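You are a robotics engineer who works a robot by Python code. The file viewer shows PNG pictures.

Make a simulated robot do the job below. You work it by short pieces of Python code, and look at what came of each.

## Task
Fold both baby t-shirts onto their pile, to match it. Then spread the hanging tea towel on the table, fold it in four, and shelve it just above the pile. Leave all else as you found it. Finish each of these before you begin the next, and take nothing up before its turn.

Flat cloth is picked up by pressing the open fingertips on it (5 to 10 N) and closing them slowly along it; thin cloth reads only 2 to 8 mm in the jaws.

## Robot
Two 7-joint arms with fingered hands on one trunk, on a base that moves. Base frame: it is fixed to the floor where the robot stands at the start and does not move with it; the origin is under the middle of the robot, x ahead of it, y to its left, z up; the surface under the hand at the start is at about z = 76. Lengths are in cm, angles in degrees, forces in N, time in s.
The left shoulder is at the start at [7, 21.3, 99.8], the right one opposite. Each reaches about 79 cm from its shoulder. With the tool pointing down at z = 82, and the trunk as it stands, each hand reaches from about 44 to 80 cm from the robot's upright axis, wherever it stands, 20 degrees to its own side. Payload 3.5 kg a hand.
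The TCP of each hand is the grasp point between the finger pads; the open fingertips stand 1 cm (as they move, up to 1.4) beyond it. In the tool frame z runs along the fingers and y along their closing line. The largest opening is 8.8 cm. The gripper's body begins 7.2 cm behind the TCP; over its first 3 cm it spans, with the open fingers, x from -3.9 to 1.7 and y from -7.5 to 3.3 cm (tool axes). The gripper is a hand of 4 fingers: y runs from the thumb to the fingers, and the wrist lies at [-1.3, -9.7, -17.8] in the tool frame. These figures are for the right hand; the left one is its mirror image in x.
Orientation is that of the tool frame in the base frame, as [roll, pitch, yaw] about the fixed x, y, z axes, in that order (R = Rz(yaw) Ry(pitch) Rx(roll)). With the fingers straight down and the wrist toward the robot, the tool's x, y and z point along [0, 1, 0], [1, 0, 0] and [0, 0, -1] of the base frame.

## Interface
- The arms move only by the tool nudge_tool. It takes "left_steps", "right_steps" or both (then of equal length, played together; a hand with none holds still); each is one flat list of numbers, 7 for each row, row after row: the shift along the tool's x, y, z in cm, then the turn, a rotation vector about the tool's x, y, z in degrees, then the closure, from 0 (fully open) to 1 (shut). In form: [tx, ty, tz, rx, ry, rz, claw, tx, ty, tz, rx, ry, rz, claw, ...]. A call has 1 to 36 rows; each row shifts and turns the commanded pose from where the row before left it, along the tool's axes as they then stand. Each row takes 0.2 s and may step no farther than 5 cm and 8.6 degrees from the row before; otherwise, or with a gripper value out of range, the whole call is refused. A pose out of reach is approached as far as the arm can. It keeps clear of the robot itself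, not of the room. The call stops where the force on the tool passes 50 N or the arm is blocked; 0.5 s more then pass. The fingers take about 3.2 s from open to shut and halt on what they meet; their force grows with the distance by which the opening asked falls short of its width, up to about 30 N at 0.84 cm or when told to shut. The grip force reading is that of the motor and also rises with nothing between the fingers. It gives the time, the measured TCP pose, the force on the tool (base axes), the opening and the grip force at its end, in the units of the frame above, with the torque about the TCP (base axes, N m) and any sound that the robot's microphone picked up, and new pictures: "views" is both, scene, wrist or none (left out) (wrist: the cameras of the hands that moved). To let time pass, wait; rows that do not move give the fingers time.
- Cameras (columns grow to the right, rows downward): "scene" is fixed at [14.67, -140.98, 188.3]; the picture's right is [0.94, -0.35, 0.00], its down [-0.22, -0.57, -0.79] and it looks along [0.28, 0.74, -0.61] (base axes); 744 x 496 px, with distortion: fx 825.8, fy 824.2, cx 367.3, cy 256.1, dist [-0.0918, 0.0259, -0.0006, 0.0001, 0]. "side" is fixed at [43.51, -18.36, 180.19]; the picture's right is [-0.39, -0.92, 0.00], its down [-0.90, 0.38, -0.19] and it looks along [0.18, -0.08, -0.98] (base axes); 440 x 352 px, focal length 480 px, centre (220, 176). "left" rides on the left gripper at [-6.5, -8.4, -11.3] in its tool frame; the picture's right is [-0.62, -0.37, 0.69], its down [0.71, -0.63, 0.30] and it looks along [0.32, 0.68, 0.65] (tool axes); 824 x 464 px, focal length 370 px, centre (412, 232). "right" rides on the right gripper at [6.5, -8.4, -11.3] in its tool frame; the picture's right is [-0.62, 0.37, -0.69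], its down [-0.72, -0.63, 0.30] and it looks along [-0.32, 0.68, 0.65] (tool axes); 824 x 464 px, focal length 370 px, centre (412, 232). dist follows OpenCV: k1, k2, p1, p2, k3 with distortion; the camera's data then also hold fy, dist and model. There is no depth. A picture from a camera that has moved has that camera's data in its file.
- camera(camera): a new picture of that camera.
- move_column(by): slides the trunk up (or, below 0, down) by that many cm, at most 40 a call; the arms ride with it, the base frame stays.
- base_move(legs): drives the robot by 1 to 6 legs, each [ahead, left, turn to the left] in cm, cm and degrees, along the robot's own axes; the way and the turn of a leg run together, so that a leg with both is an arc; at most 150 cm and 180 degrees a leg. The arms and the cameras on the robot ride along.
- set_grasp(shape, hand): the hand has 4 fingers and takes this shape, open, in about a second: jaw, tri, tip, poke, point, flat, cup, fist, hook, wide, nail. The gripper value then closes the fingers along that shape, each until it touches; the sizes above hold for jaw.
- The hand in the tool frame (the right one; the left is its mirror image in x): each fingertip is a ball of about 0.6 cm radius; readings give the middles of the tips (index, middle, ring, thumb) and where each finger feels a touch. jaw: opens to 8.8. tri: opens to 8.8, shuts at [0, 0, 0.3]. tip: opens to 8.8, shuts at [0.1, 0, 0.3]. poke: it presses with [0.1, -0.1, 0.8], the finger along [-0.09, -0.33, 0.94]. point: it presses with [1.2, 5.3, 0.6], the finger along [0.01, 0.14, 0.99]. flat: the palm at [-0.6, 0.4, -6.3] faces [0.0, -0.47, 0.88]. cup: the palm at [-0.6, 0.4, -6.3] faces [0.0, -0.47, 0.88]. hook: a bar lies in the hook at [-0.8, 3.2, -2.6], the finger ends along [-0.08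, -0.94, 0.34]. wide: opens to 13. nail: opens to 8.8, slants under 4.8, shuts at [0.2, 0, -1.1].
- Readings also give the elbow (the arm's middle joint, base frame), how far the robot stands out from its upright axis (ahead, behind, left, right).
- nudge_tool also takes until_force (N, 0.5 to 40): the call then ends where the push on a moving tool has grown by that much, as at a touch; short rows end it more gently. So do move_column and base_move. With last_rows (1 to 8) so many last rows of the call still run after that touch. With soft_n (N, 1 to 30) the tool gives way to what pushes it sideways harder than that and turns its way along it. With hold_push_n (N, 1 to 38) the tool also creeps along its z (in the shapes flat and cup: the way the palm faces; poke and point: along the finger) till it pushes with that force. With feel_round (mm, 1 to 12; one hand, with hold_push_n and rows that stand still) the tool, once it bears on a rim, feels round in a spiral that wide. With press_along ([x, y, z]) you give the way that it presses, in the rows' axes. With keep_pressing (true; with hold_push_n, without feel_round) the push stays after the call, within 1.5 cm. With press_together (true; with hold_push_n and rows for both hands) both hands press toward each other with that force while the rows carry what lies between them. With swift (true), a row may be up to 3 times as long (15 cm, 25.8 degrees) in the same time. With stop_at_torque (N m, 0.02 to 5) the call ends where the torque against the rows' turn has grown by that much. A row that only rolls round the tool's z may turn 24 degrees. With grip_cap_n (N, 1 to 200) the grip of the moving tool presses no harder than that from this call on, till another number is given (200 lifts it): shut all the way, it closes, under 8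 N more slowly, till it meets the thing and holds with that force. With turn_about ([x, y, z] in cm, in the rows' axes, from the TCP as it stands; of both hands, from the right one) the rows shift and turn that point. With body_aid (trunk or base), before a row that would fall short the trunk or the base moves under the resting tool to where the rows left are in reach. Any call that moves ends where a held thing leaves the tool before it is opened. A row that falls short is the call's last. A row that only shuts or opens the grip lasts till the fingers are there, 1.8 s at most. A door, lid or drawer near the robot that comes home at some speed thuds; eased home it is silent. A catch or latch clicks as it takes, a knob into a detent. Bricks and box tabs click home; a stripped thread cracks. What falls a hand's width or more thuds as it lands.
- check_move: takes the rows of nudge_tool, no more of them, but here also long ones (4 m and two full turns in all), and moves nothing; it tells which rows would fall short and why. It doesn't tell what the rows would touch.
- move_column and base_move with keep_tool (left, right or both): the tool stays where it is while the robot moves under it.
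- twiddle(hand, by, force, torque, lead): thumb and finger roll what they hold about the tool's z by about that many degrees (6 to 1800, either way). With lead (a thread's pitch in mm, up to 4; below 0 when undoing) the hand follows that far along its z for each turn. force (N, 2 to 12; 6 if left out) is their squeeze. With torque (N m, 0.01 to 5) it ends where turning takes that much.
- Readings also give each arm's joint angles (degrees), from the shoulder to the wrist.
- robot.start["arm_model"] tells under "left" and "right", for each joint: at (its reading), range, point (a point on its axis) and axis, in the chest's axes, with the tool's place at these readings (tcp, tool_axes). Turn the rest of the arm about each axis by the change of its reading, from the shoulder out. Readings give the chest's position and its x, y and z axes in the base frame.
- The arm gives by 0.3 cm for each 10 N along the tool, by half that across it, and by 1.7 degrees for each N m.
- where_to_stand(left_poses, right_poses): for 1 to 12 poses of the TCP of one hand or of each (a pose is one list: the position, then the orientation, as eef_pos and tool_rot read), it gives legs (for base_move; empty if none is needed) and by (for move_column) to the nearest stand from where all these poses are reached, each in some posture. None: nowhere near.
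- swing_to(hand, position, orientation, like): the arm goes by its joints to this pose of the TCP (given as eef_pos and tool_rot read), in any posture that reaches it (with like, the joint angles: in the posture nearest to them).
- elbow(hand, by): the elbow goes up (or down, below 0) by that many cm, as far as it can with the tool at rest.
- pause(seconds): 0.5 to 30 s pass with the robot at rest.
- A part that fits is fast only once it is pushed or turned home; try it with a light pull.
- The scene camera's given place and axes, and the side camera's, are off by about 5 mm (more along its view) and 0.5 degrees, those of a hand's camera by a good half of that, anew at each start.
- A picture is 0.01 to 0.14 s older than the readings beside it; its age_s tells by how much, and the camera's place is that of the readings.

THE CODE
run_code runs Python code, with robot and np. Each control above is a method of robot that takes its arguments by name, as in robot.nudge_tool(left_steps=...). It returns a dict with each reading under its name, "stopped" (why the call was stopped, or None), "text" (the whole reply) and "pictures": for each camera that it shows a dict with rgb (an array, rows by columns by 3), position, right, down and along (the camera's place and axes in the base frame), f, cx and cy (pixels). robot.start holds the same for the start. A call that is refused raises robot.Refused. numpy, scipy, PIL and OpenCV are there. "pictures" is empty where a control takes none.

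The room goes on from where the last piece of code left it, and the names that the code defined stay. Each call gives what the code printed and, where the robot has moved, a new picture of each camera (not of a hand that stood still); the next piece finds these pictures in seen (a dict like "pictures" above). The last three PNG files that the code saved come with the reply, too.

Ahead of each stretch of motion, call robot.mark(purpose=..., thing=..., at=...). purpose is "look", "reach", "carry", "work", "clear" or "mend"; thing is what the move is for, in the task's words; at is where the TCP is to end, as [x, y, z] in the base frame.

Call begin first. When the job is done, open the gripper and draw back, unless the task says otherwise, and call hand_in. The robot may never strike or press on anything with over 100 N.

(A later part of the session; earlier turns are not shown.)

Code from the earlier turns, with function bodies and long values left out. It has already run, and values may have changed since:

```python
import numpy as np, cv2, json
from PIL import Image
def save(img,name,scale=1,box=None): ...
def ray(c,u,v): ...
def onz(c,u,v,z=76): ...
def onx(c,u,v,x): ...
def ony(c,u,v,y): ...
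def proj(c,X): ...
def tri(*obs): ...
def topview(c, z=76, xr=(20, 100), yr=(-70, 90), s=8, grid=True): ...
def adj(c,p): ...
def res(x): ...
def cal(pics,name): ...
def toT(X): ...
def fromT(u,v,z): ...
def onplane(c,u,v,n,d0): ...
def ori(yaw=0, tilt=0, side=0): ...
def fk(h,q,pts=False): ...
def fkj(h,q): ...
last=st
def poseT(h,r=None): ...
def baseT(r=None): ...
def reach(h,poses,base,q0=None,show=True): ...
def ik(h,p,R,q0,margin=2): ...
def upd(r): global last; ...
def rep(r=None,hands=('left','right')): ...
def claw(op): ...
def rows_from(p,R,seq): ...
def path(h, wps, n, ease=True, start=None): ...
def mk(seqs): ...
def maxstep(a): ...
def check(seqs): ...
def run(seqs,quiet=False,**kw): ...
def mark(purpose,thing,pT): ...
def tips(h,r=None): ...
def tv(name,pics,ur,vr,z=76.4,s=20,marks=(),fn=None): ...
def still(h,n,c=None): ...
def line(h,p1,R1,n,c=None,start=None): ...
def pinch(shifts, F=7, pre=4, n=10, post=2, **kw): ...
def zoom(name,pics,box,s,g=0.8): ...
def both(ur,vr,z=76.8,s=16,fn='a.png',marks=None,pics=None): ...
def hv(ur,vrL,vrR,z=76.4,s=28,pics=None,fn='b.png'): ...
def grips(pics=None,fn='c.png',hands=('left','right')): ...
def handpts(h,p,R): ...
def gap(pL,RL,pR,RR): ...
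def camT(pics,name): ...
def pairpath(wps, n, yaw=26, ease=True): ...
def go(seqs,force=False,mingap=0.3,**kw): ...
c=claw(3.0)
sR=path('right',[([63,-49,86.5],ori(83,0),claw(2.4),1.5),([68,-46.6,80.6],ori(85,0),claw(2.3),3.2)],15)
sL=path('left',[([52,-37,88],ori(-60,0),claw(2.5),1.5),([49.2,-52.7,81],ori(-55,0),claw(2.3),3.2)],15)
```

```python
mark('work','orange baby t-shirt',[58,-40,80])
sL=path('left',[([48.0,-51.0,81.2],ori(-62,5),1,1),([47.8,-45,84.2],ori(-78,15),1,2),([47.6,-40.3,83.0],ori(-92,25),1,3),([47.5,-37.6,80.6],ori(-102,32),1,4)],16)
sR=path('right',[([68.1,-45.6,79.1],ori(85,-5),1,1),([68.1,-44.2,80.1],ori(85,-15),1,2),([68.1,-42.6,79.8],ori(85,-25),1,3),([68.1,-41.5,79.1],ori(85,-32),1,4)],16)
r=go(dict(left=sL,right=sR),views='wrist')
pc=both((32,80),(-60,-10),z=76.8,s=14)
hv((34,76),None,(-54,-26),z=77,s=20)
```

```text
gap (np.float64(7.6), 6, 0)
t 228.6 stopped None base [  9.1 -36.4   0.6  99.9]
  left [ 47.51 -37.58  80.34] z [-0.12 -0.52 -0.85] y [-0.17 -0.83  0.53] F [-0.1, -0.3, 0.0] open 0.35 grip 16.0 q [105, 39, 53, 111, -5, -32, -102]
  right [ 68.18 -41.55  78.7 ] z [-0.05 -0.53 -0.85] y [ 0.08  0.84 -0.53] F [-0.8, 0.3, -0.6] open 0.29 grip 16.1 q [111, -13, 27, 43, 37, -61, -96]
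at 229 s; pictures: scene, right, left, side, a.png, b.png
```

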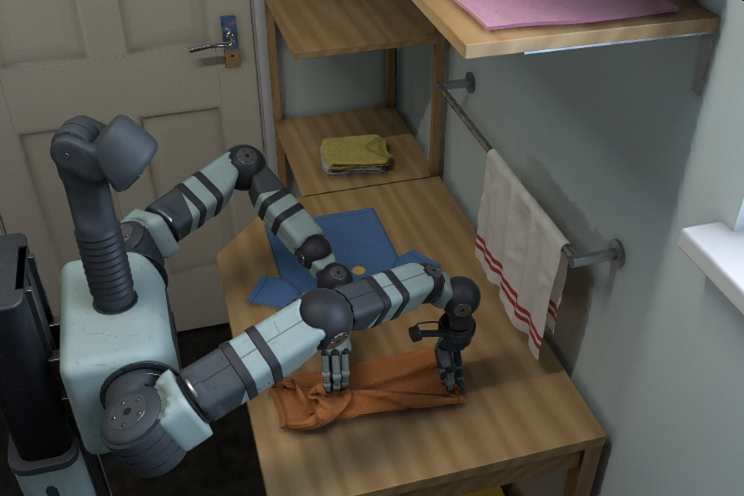

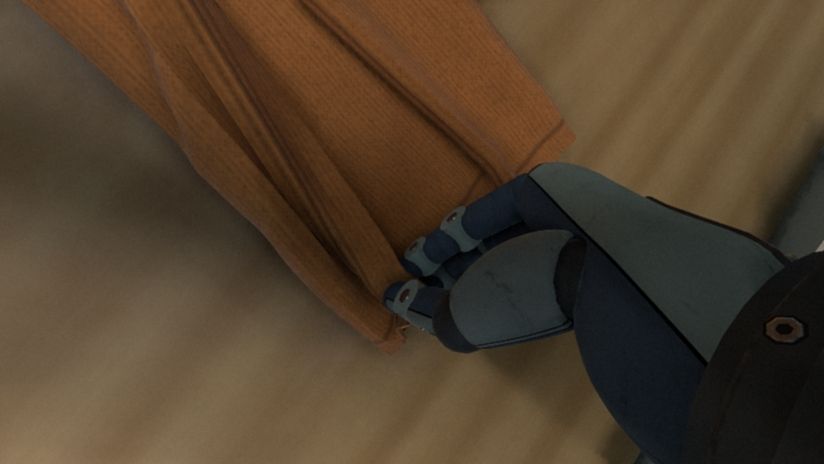

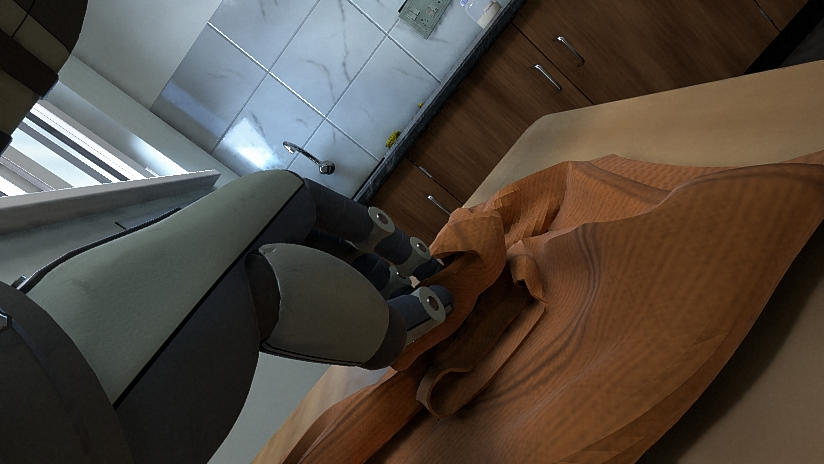

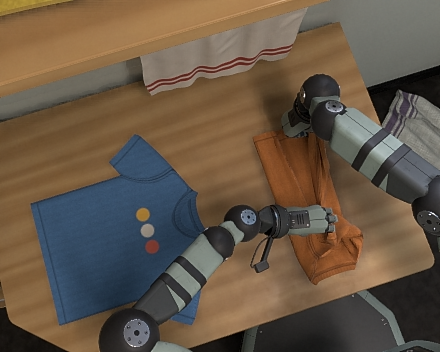

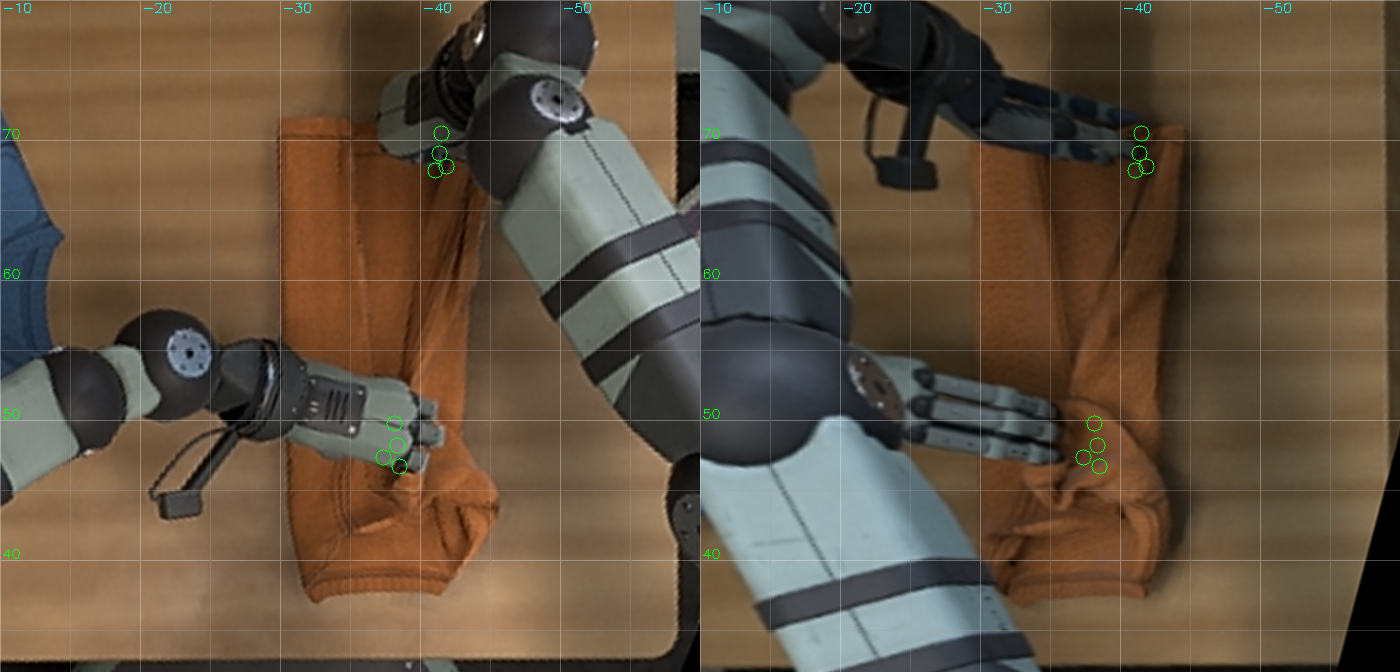

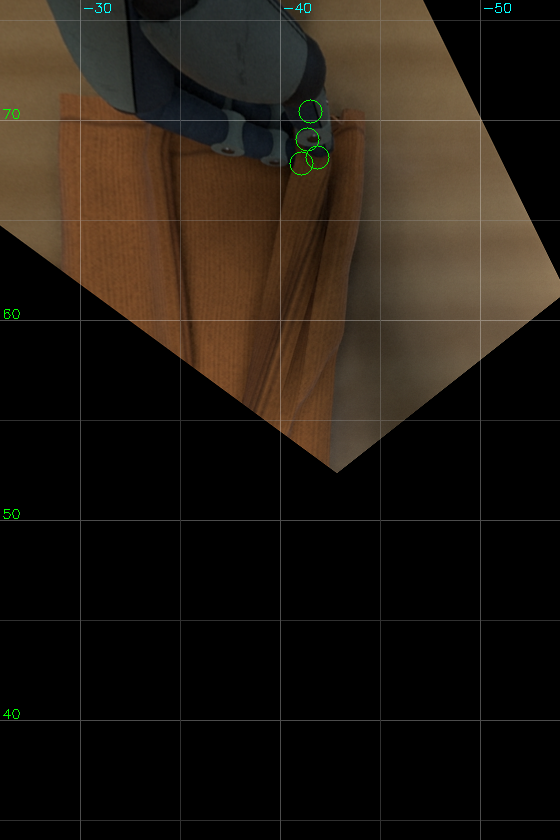

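```python
sL=path('left',[([49.0,-38.3,81.0],ori(-102,32),1,1),([50.3,-38.0,80.3],ori(-102,32),1,2)],6); sR=path('right',[([68.2,-40.8,78.8],ori(85,-32),1)],6)
r=go(dict(left=sL,right=sR),views='wrist')
pc=both((32,80),(-60,-10),z=76.8,s=14)
```

```text
gap (np.float64(8.3), 5, 0)
t 230.3 stopped None base [  9.1 -36.4   0.6  99.9]
  left [ 50.32 -37.96  80.28] z [-0.11 -0.52 -0.85] y [-0.18 -0.83  0.53] F [-0.4, -0.2, 0.0] open 0.35 grip 15.9 q [103, 36, 54, 104, -6, -36, -101]
  right [ 68.15 -40.75  78.81] z [-0.04 -0.53 -0.85] y [ 0.07  0.85 -0.53] F [-0.6, -0.2, -0.4] open 0.29 grip 15.7 q [111, -14, 27, 42, 36, -62, -96]
at 230 s; pictures: scene, right, left, side, a.png
```

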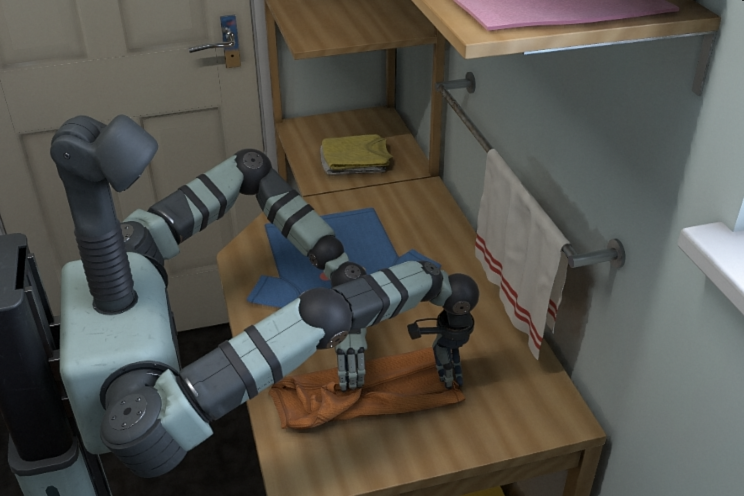

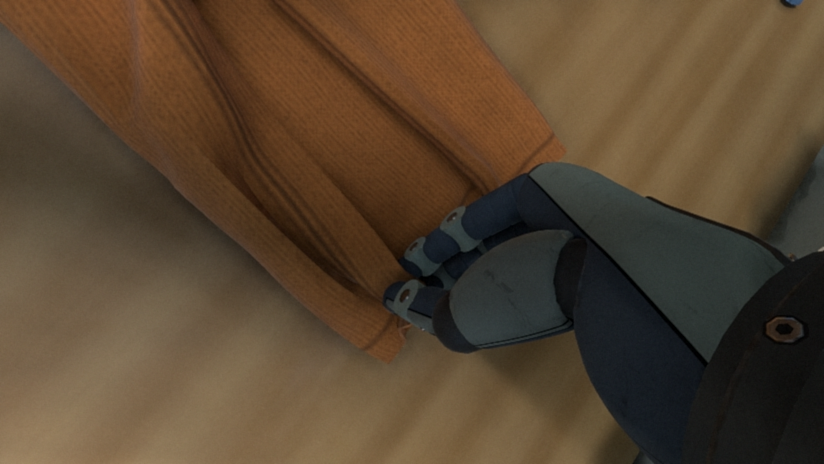

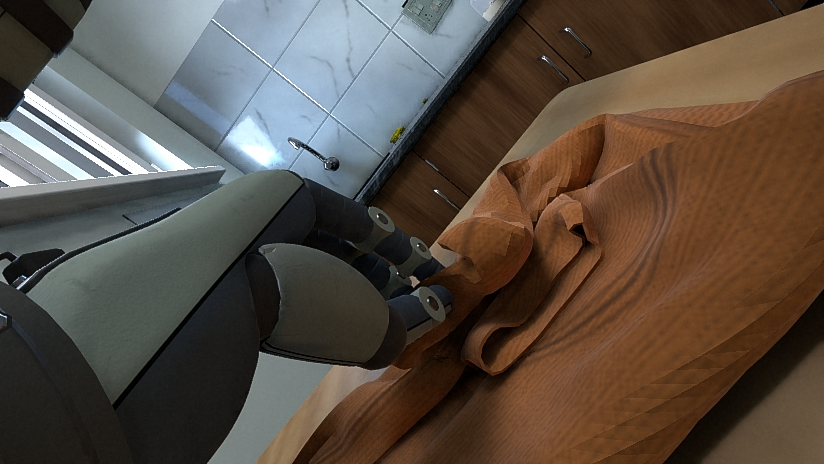

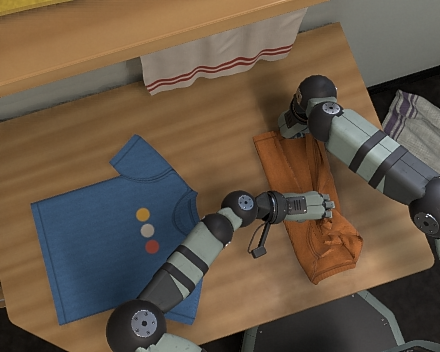

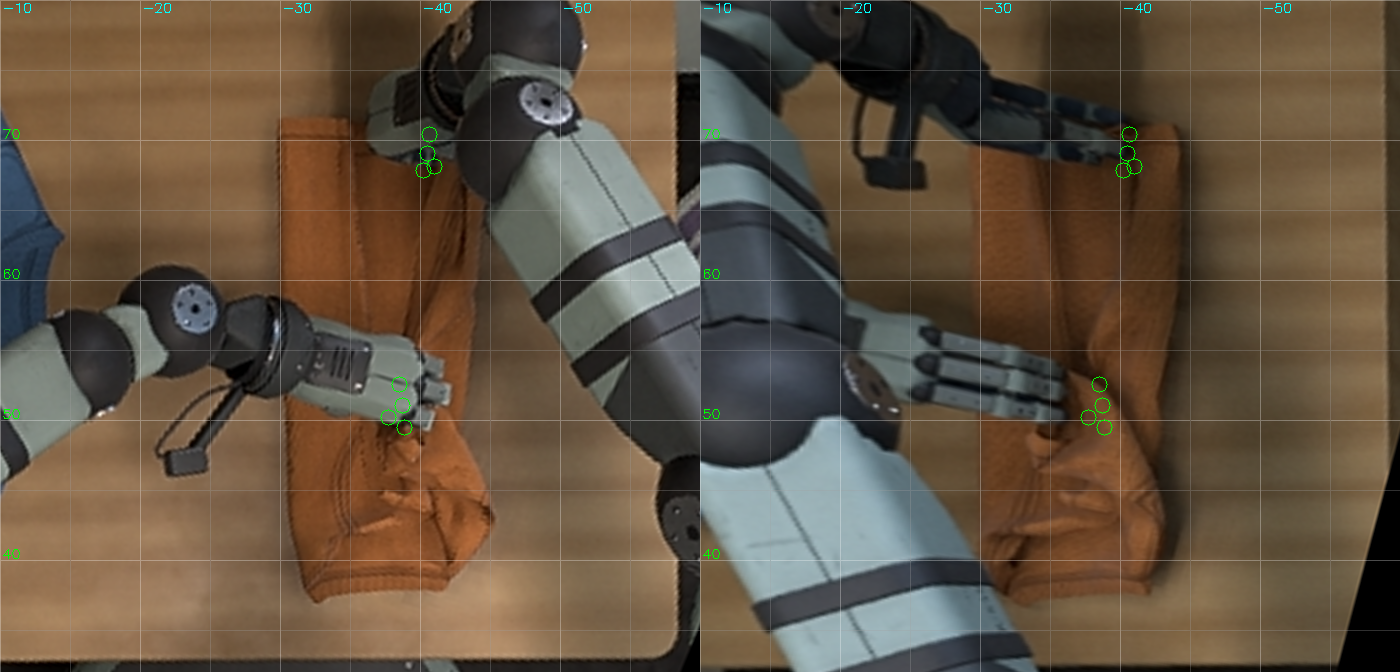

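```python
mark('clear','orange baby t-shirt',[48,-37,89])
c=claw(3.0)
sL=path('left',[([50.3,-35.0,80.6],ori(-98,15),c,6),([50,-32,85],ori(-88,5),c,9),([47,-26,89],ori(-60,0),c,18)],18,ease=False)
sR=path('right',[([68.2,-37.8,79.0],ori(85,-18),c,6),([67,-38,83.5],ori(82,-8),c,9),([57,-45,89],ori(70,0),c,14),([47,-48,89],ori(60,0),c,18)],18,ease=False)
r=go(dict(left=sL,right=sR),views='wrist')
hv((34,76),(-52,-22),(-52,-22),z=77.5,s=20)
pc=both((32,80),(-60,-10),z=77,s=14)
```

```text
gap (np.float64(7.9), 5, 0)
t 235.0 stopped None base [  9.1 -36.4   0.6  99.9]
  left [ 46.88 -26.01  88.99] z [ 0. -0. -1.] y [ 0.5  -0.87  0.  ] F [-0.4, -0.3, 0.0] open 3.0 grip 0.2 q [147, 49, 51, 134, 34, -14, -59]
  right [ 46.91 -47.93  89.06] z [ 0.  0. -1.] y [0.5  0.87 0.  ] F [-0.3, -0.1, -0.2] open 2.88 grip 0.1 q [139, 56, 63, 135, 46, -14, -61]
at 235 s; pictures: scene, right, left, side, b.png, a.png
```

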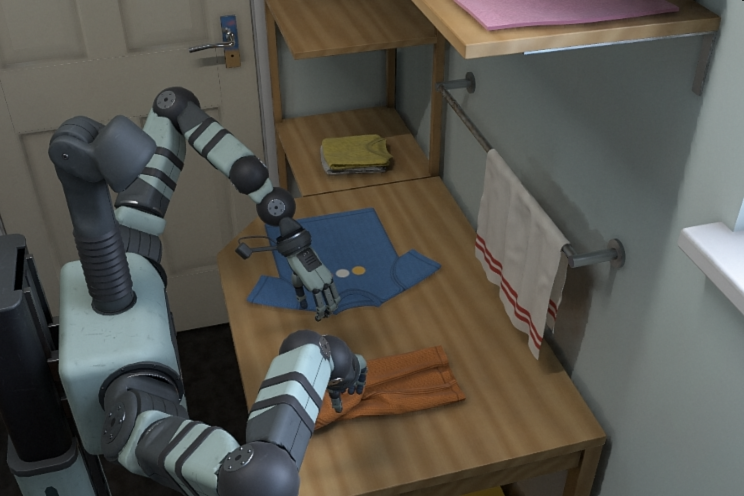

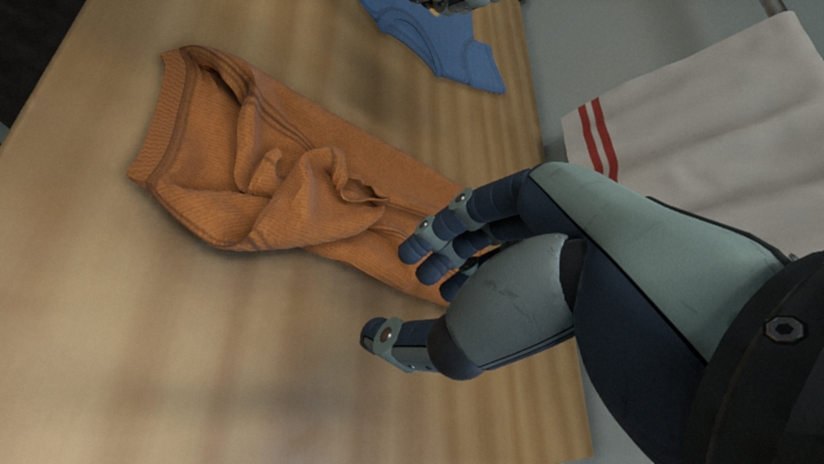

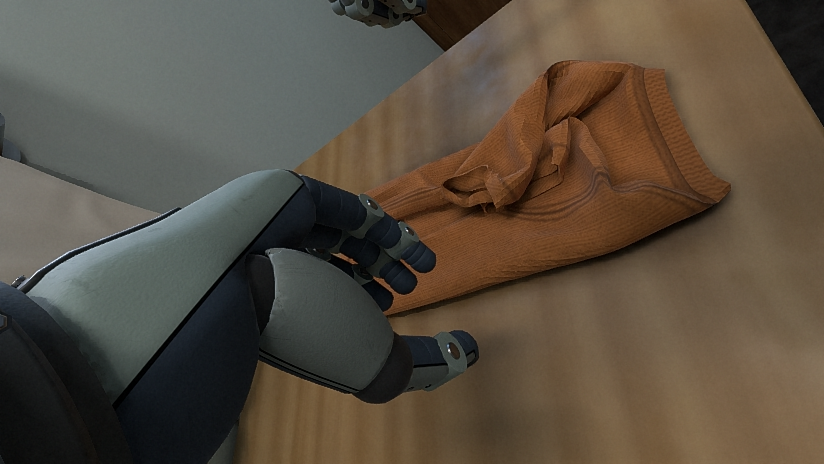

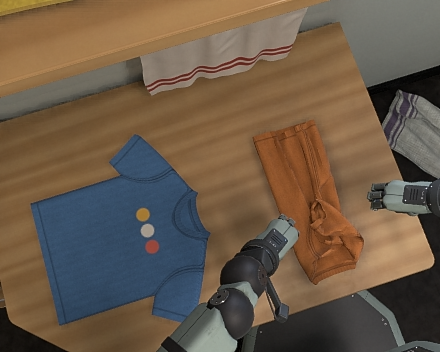

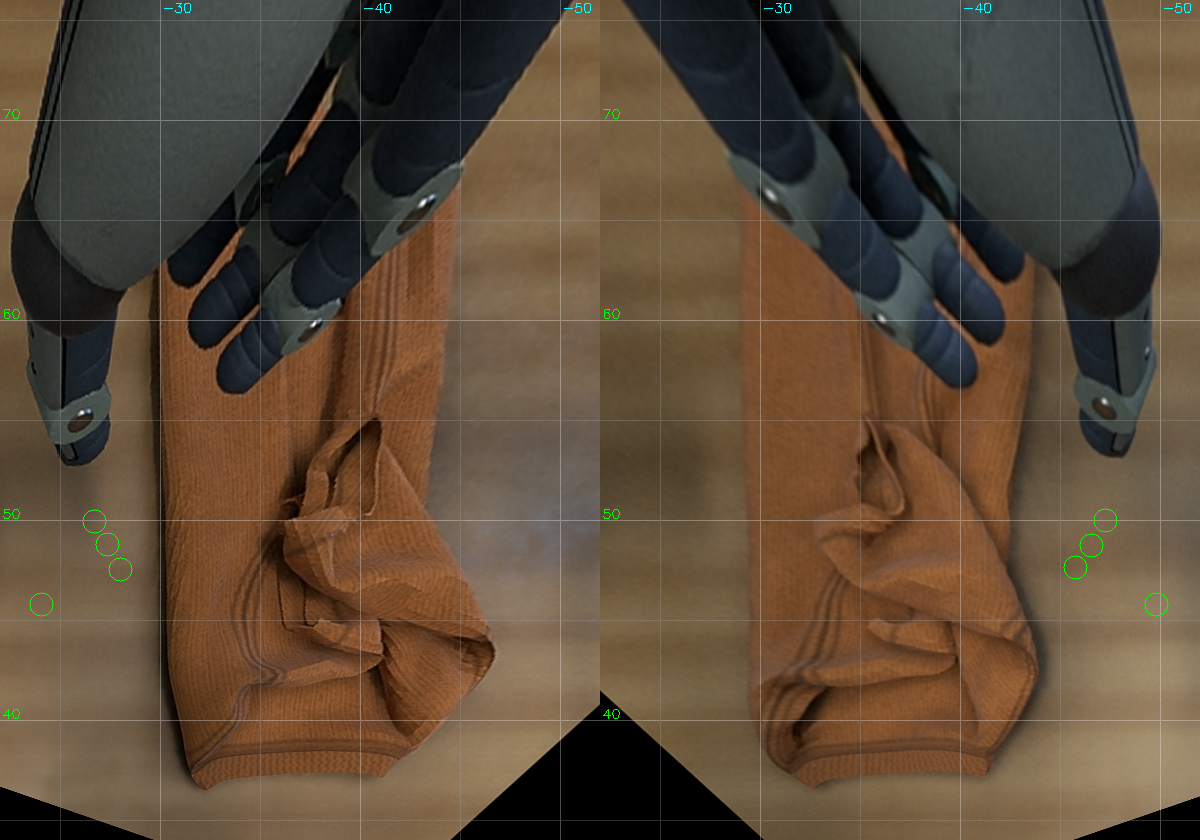

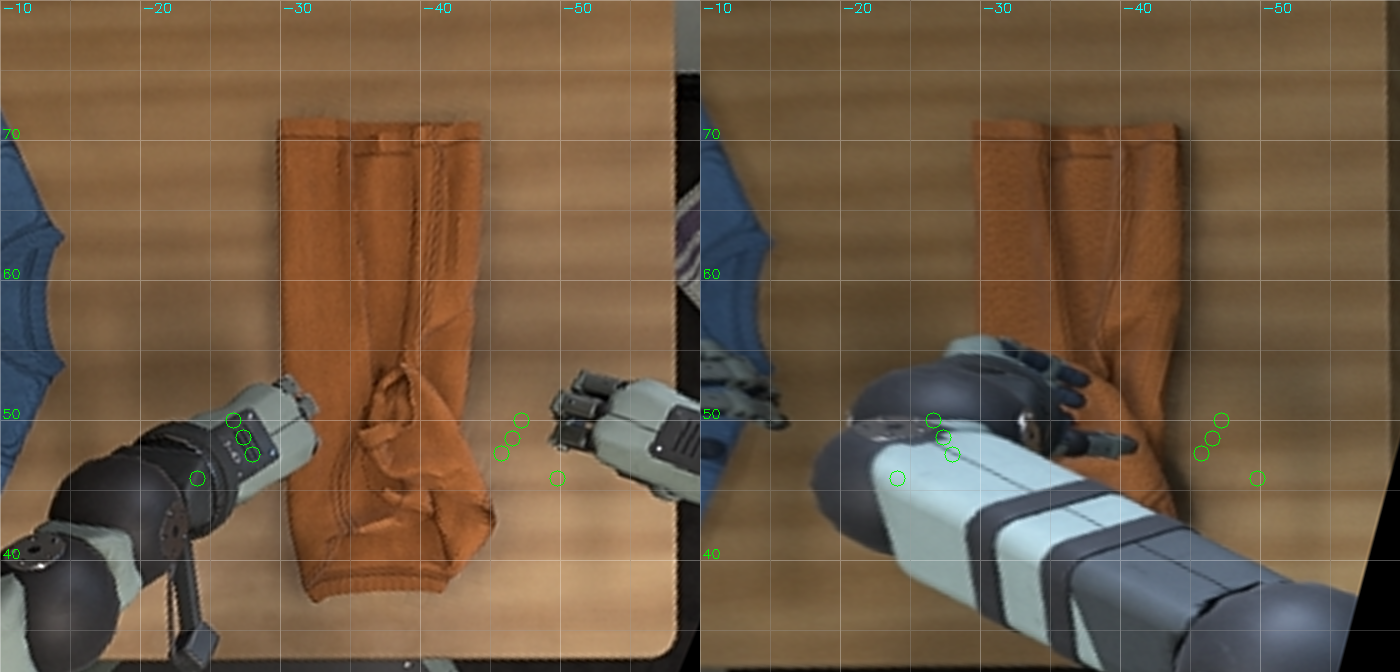

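```python
zoom('left',seen,(420,50,680,240),5,0.7).save('a.png')
zoom('right',seen,(170,90,430,280),5,0.7).save('b.png')
zoom('side',seen,(290,180,380,290),9,0.7).save('c.png')
```

```text
at 235 s; pictures: a.png, b.png, c.png
```

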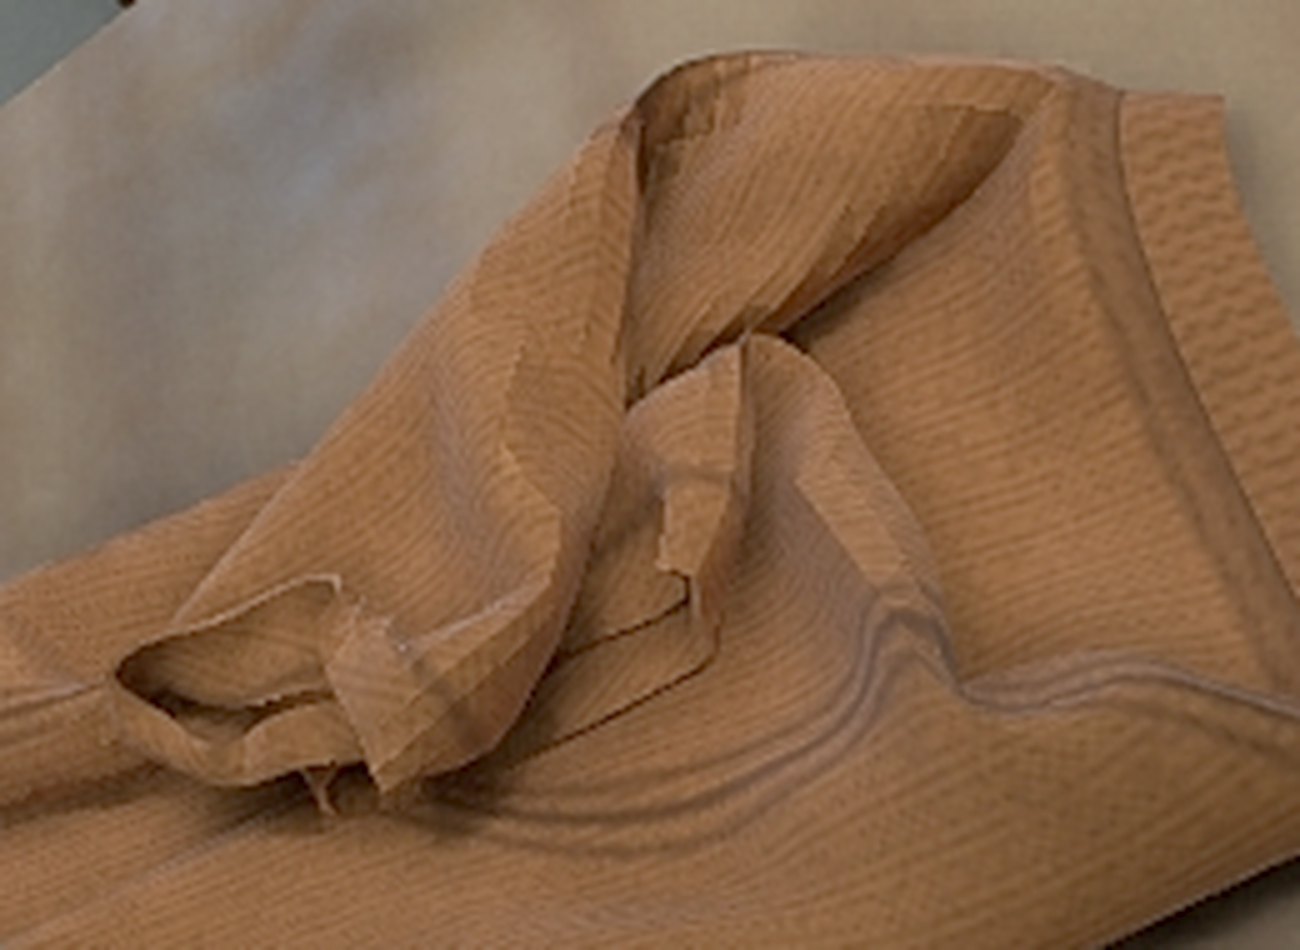

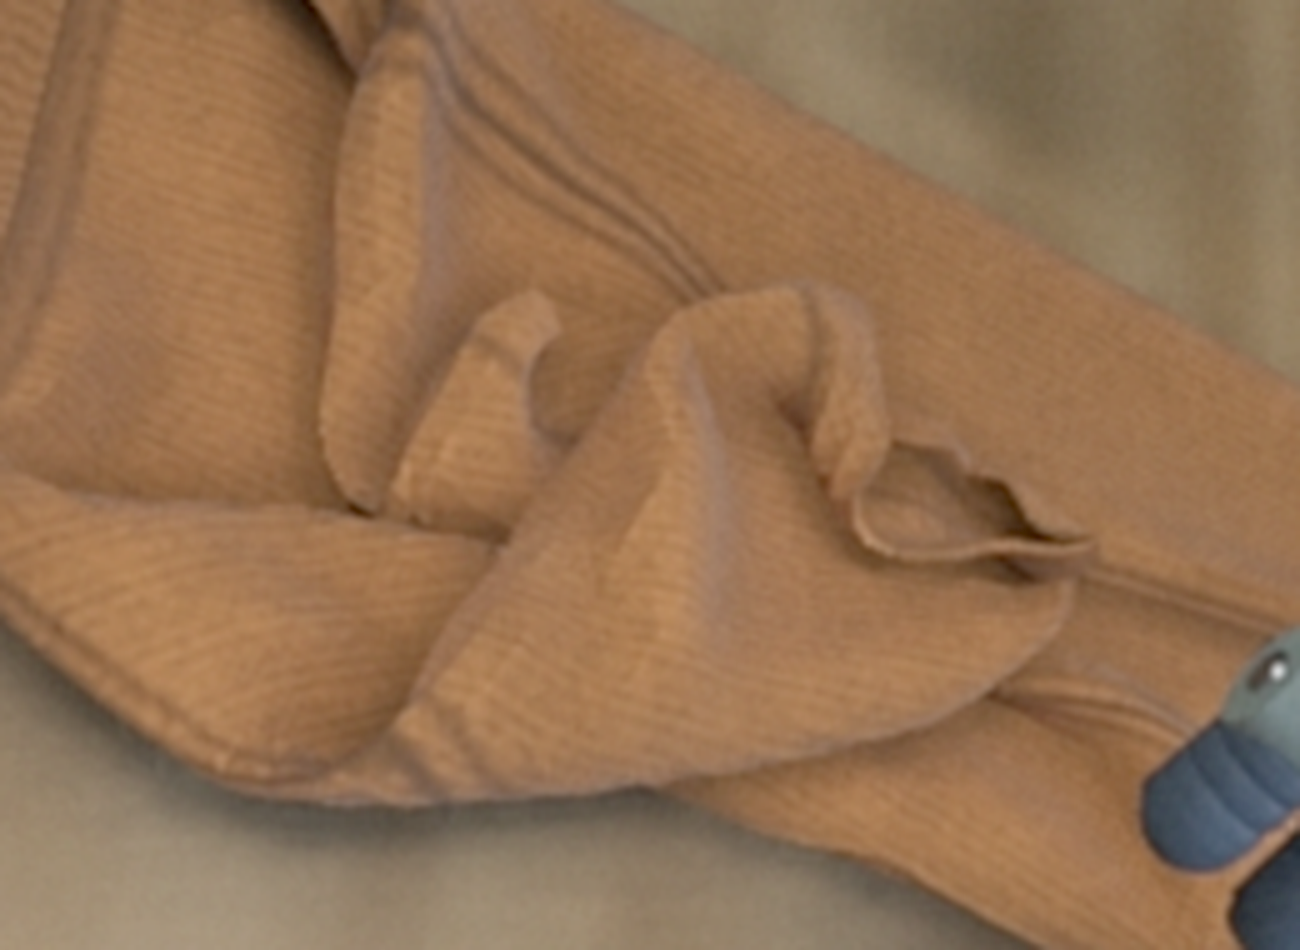

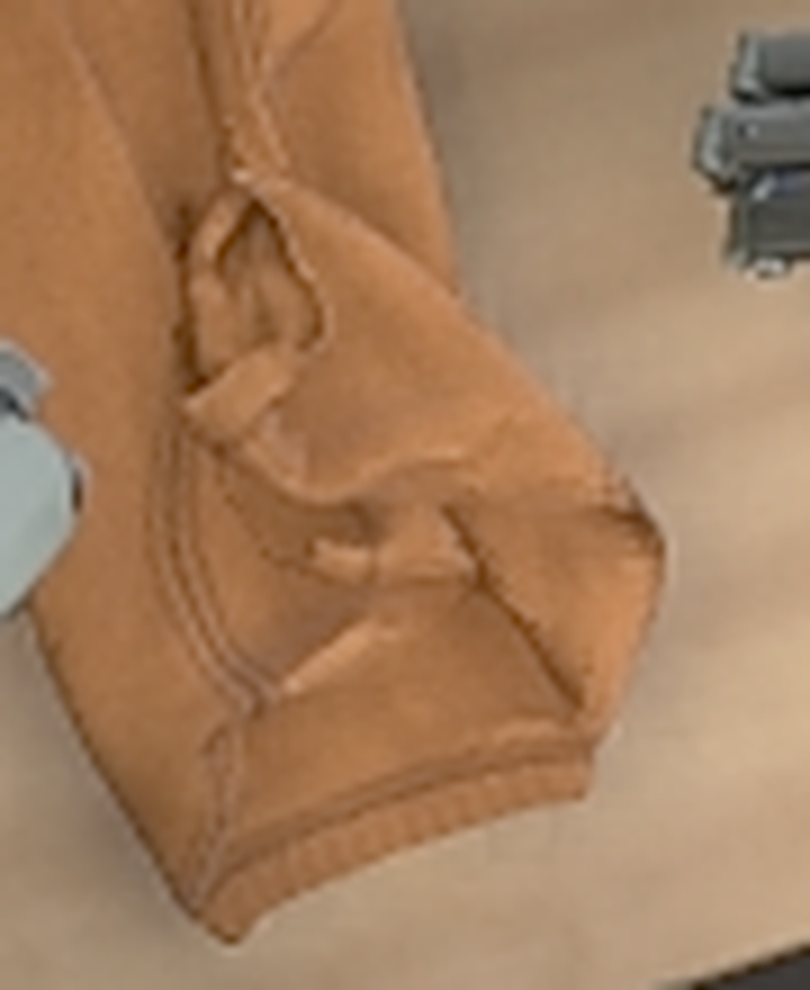

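```python
cL=camT(seen,'left'); cR=camT(seen,'right'); cD=camT(seen,'side')
def Lp(x,y): return (cL,420+x/5,50+y/5)
def Rp(x,y): return (cR,170+x/5,90+y/5)
def Dp(x,y): return (cD,290+x/9-0.45,180+y/9-0.45)
print('underarm corner',tri(Lp(112,672),Rp(1095,548),Dp(238,176)))
print('cuff mid',tri(Lp(335,580),Rp(862,540),Dp(322,325)))
print('cuff top corner',tri(Lp(380,788),Dp(185,405)))
print('ridge',tri(Lp(555,525),Rp(665,335),Dp(300,500)))
print('shoulder seam',tri(Lp(628,120),Rp(400,730),Dp(625,500)))
print('left cuff corner',tri(Lp(690,580),Rp(535,295),Dp(315,545)))
print('left sleeve fold',tri(Lp(745,335),Rp(375,510),Dp(480,575)))
print('left shoulder',tri(Lp(900,615),Rp(415,45),Dp(262,700)))
print('neck R',tri(Lp(1222,97),(cR,127,174),Dp(585,797)),'neck L',tri((cL,731,186),(cR,161,53),Dp(235,943)))
```

```text
underarm corner (array([ 53.1, -37.9,  80.6]), [0.48, 0.35, 0.61])
cuff mid (array([ 49.4, -38.7,  79.5]), [0.28, 0.24, 0.42])
cuff top corner (array([ 49. , -35.2,  79.1]), [0.03, 0.03])
ridge (array([ 45.7, -37.1,  80.1]), [0.48, 0.11, 0.55])
shoulder seam (array([ 43.6, -43.8,  79.8]), [0.18, 0.26, 0.41])
left cuff corner (array([ 44.5, -36.8,  78.8]), [0.29, 0.38, 0.63])
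left sleeve fold (array([ 43.1, -40.4,  78.5]), [0.15, 0.15, 0.27])
left shoulder (array([ 41.9, -34.4,  79.7]), [0.18, 0.12, 0.27])
neck R (array([ 37.4, -41.2,  77.4]), [0.25, 0.12, 0.35]) neck L (array([ 36.7, -32.4,  77.2]), [0.22, 0.1, 0.32])
at 235 s; pictures: none, as the robot has not moved
```

```python
mark('work','orange baby t-shirt',[45.3,-31.6,79.4])
c=claw(2.9)
sL=path('left',[([47.3,-35.0,83.5],ori(-60,0),c,1),([47.3,-35.9,79.5],ori(-60,0),c,1.7)],10)
r=go(dict(left=sL))
sL=line('left',[47.3,-35.9,79.5],ori(-60,0),7,c=1.0); sL+=[sL[-1]]*2
r=go(dict(left=sL),grip_cap_n=14)
sL=path('left',[([46.6,-34.2,80.6],ori(-64,8),1,1),([45.2,-31.6,79.6],ori(-68,18),1,2.2)],8)
r=go(dict(left=sL),views='wrist')
pc=both((32,80),(-60,-10),z=77,s=14)
zoom('right',{**robot.camera(camera='right')['pictures']},(110,20,470,300),3.5,0.7).save('b.png')
```

```text
gap (np.float64(5.4), 6, 6)
t 238.1 stopped None base [  9.1 -36.4   0.6  99.8]
  left [ 47.46 -35.85  79.49] z [ 0. -0. -1.] y [ 0.5  -0.87  0.  ] F [-0.1, -0.2, 0.2] open 2.96 grip 0.1 q [127, 25, 53, 130, 26, 9, -52]
gap (np.float64(6.9), 5, 6)
t 241.8 stopped None base [  9.1 -36.4   0.6  99.8]
  left [ 47.35 -35.83  79.53] z [ 0. -0. -1.] y [ 0.5  -0.87  0.  ] F [-0.2, 0.1, 0.4] open 0.37 grip 14.1 q [127, 25, 53, 130, 26, 9, -51]
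gap (np.float64(7.2), 5, 6)
t 242.8 stopped stopped in row 4 (left hand): the held thing left the tool; the commanded pose is now the measured one base [  9.1 -36.4   0.6  99.8]
  left [ 46.61 -34.43  80.53] z [ 0.05 -0.11 -0.99] y [ 0.45 -0.89  0.12] F [-0.4, -0.1, 0.2] open 0.0 grip 4.5 q [127, 35, 51, 135, 20, 11, -62]
at 243 s; pictures: scene, left, side, a.png, b.png
```

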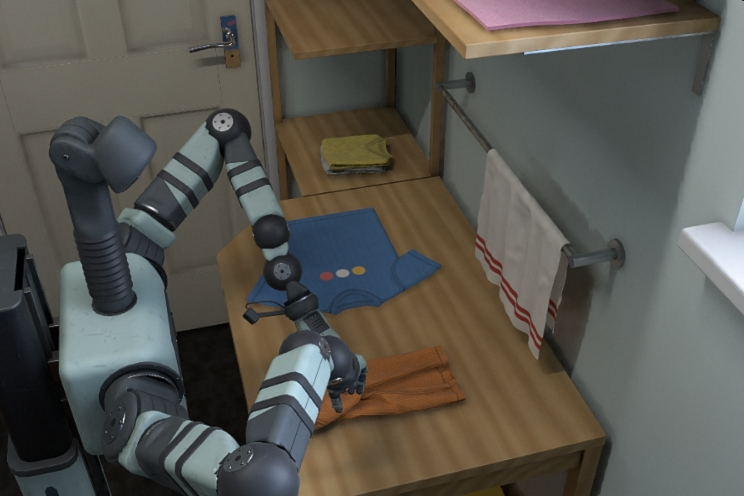

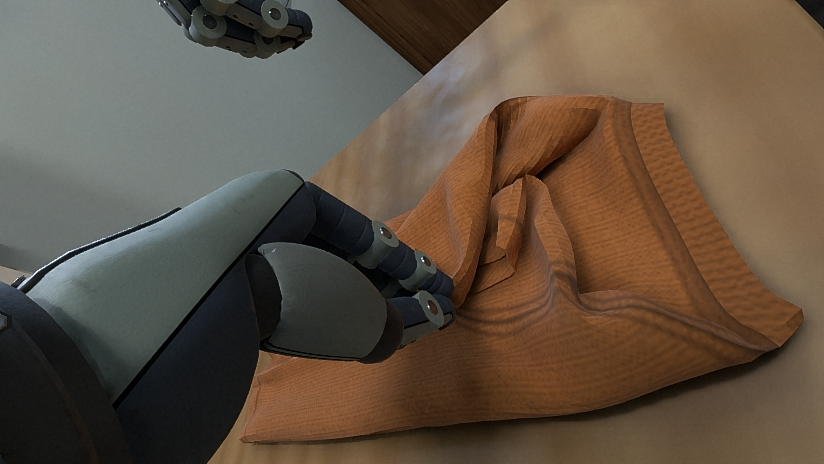

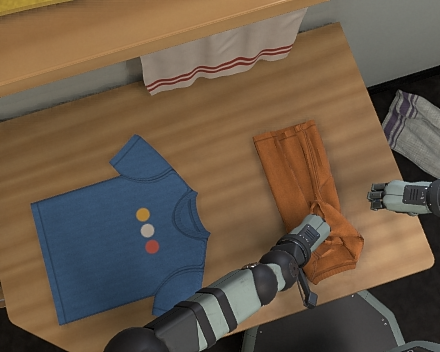

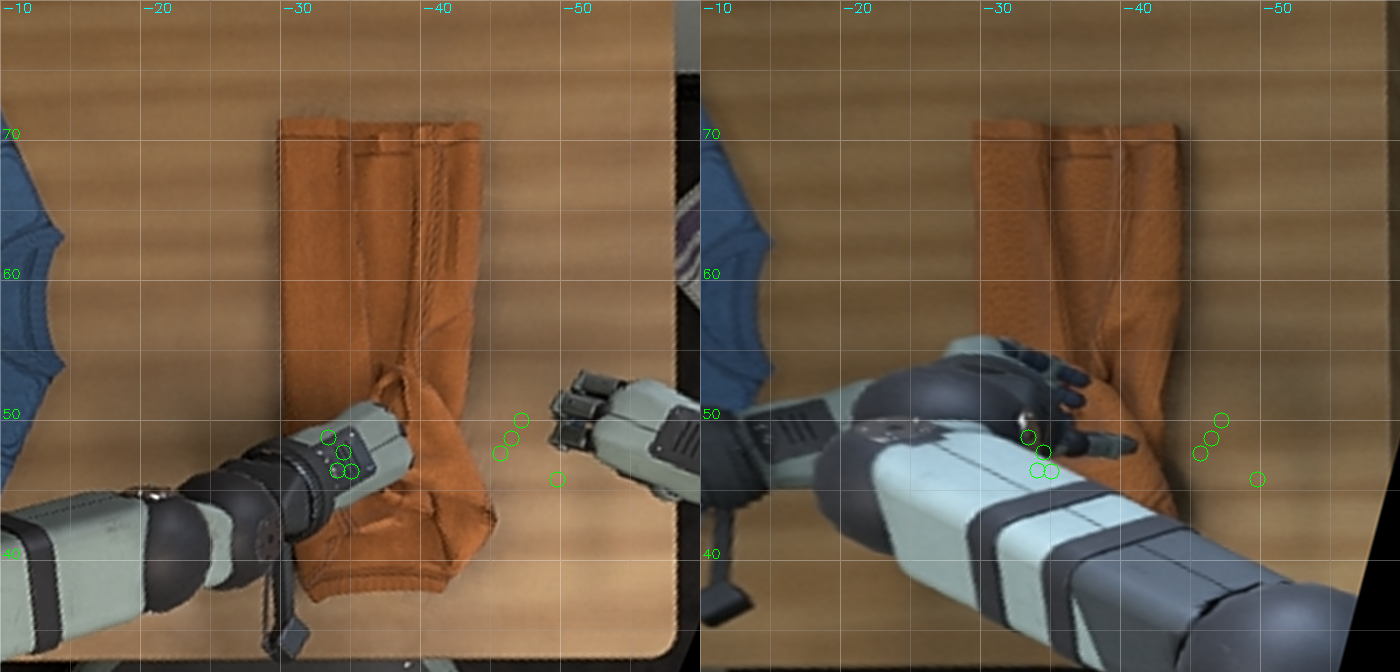

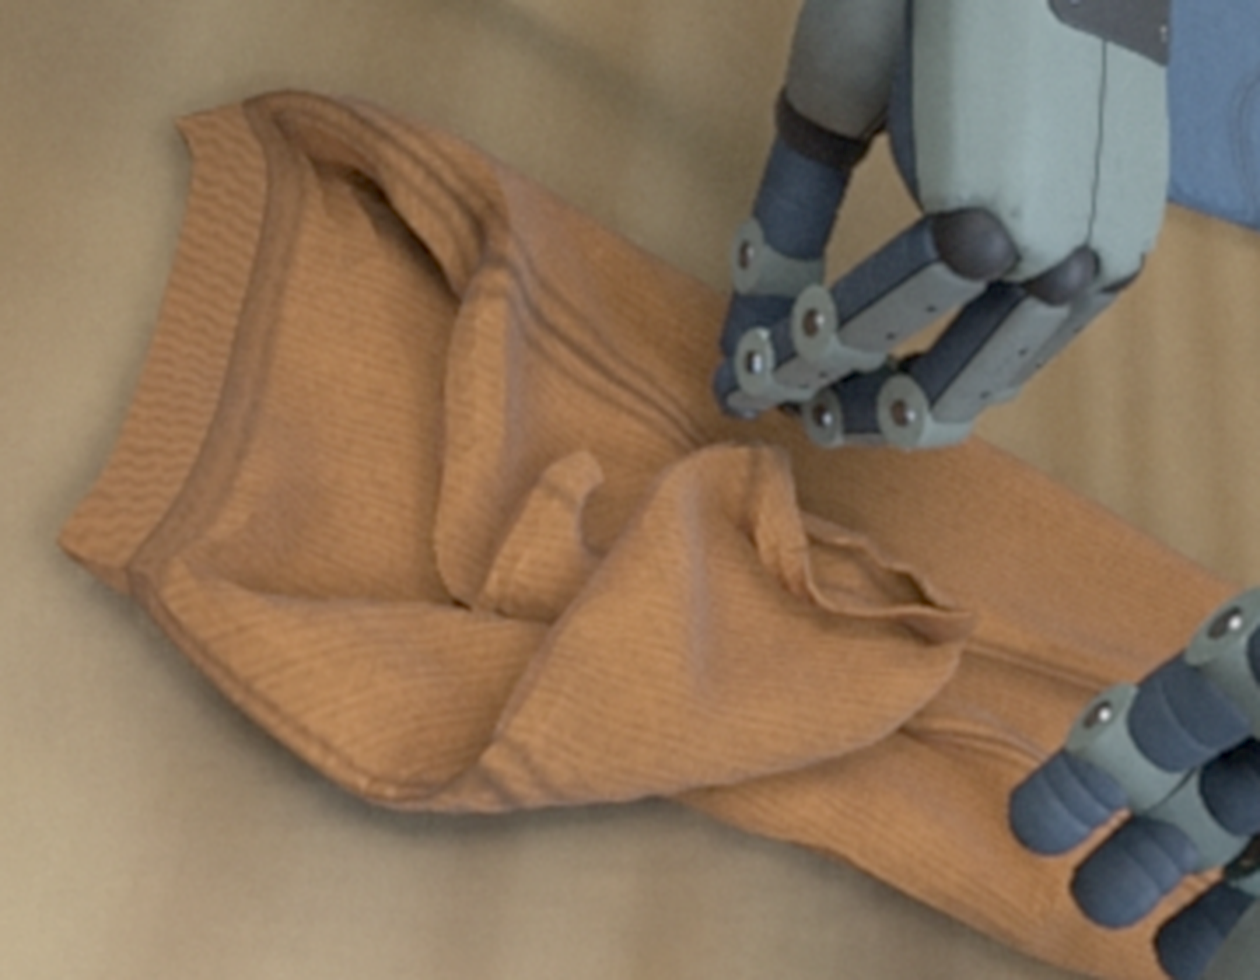

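```python
mark('mend','orange baby t-shirt',[45.2,-32,79.2])
c=claw(3.2)
sL=path('left',[([47.0,-36.0,82.0],ori(-62,0),c,5),([47.0,-36.4,78.4],ori(-62,0),c,10)],10,ease=False)
r=go(dict(left=sL))
sL=line('left',[47.0,-36.4,78.4],ori(-62,0),8,c=1.0); sL+=[sL[-1]]*2
r=go(dict(left=sL),grip_cap_n=16,views='wrist')
grips(hands=('left',))
sL=path('left',[([46.5,-34.8,79.8],ori(-64,8),1,1),([45.3,-32.0,79.3],ori(-68,18),1,2.2)],8)
r=go(dict(left=sL),views='wrist')
pc=both((32,80),(-60,-10),z=77,s=14)
zoom('right',{**robot.camera(camera='right')['pictures']},(110,20,470,300),3.5,0.7).save('b.png')
```

```text
gap (np.float64(5.4), 6, 6)
t 245.3 stopped None base [  9.1 -36.4   0.6  99.8]
  left [ 46.95 -36.45  78.4 ] z [-0.  0. -1.] y [ 0.47 -0.88 -0.  ] F [-0.4, 0.3, 0.8] open 2.99 grip 0.2 q [126, 24, 52, 129, 24, 10, -53]
gap (np.float64(7.1), 5, 6)
t 249.0 stopped None base [  9.1 -36.4   0.6  99.8]
  left [ 47.05 -36.42  78.43] z [ 0.  0. -1.] y [ 0.47 -0.88 -0.  ] F [-0.4, 0.0, 0.7] open 0.54 grip 15.6 q [126, 24, 52, 129, 24, 10, -54]
gap (np.float64(7.2), 5, 6)
t 251.0 stopped None base [  9.1 -36.4   0.6  99.8]
  left [ 45.33 -31.91  79.24] z [ 0.12 -0.29 -0.95] y [ 0.35 -0.88  0.31] F [-0.4, -0.4, 0.3] open 0.58 grip 15.9 q [120, 51, 44, 139, 6, 11, -88]
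at 251 s; pictures: scene, left, side, c.png, a.png, b.png
```

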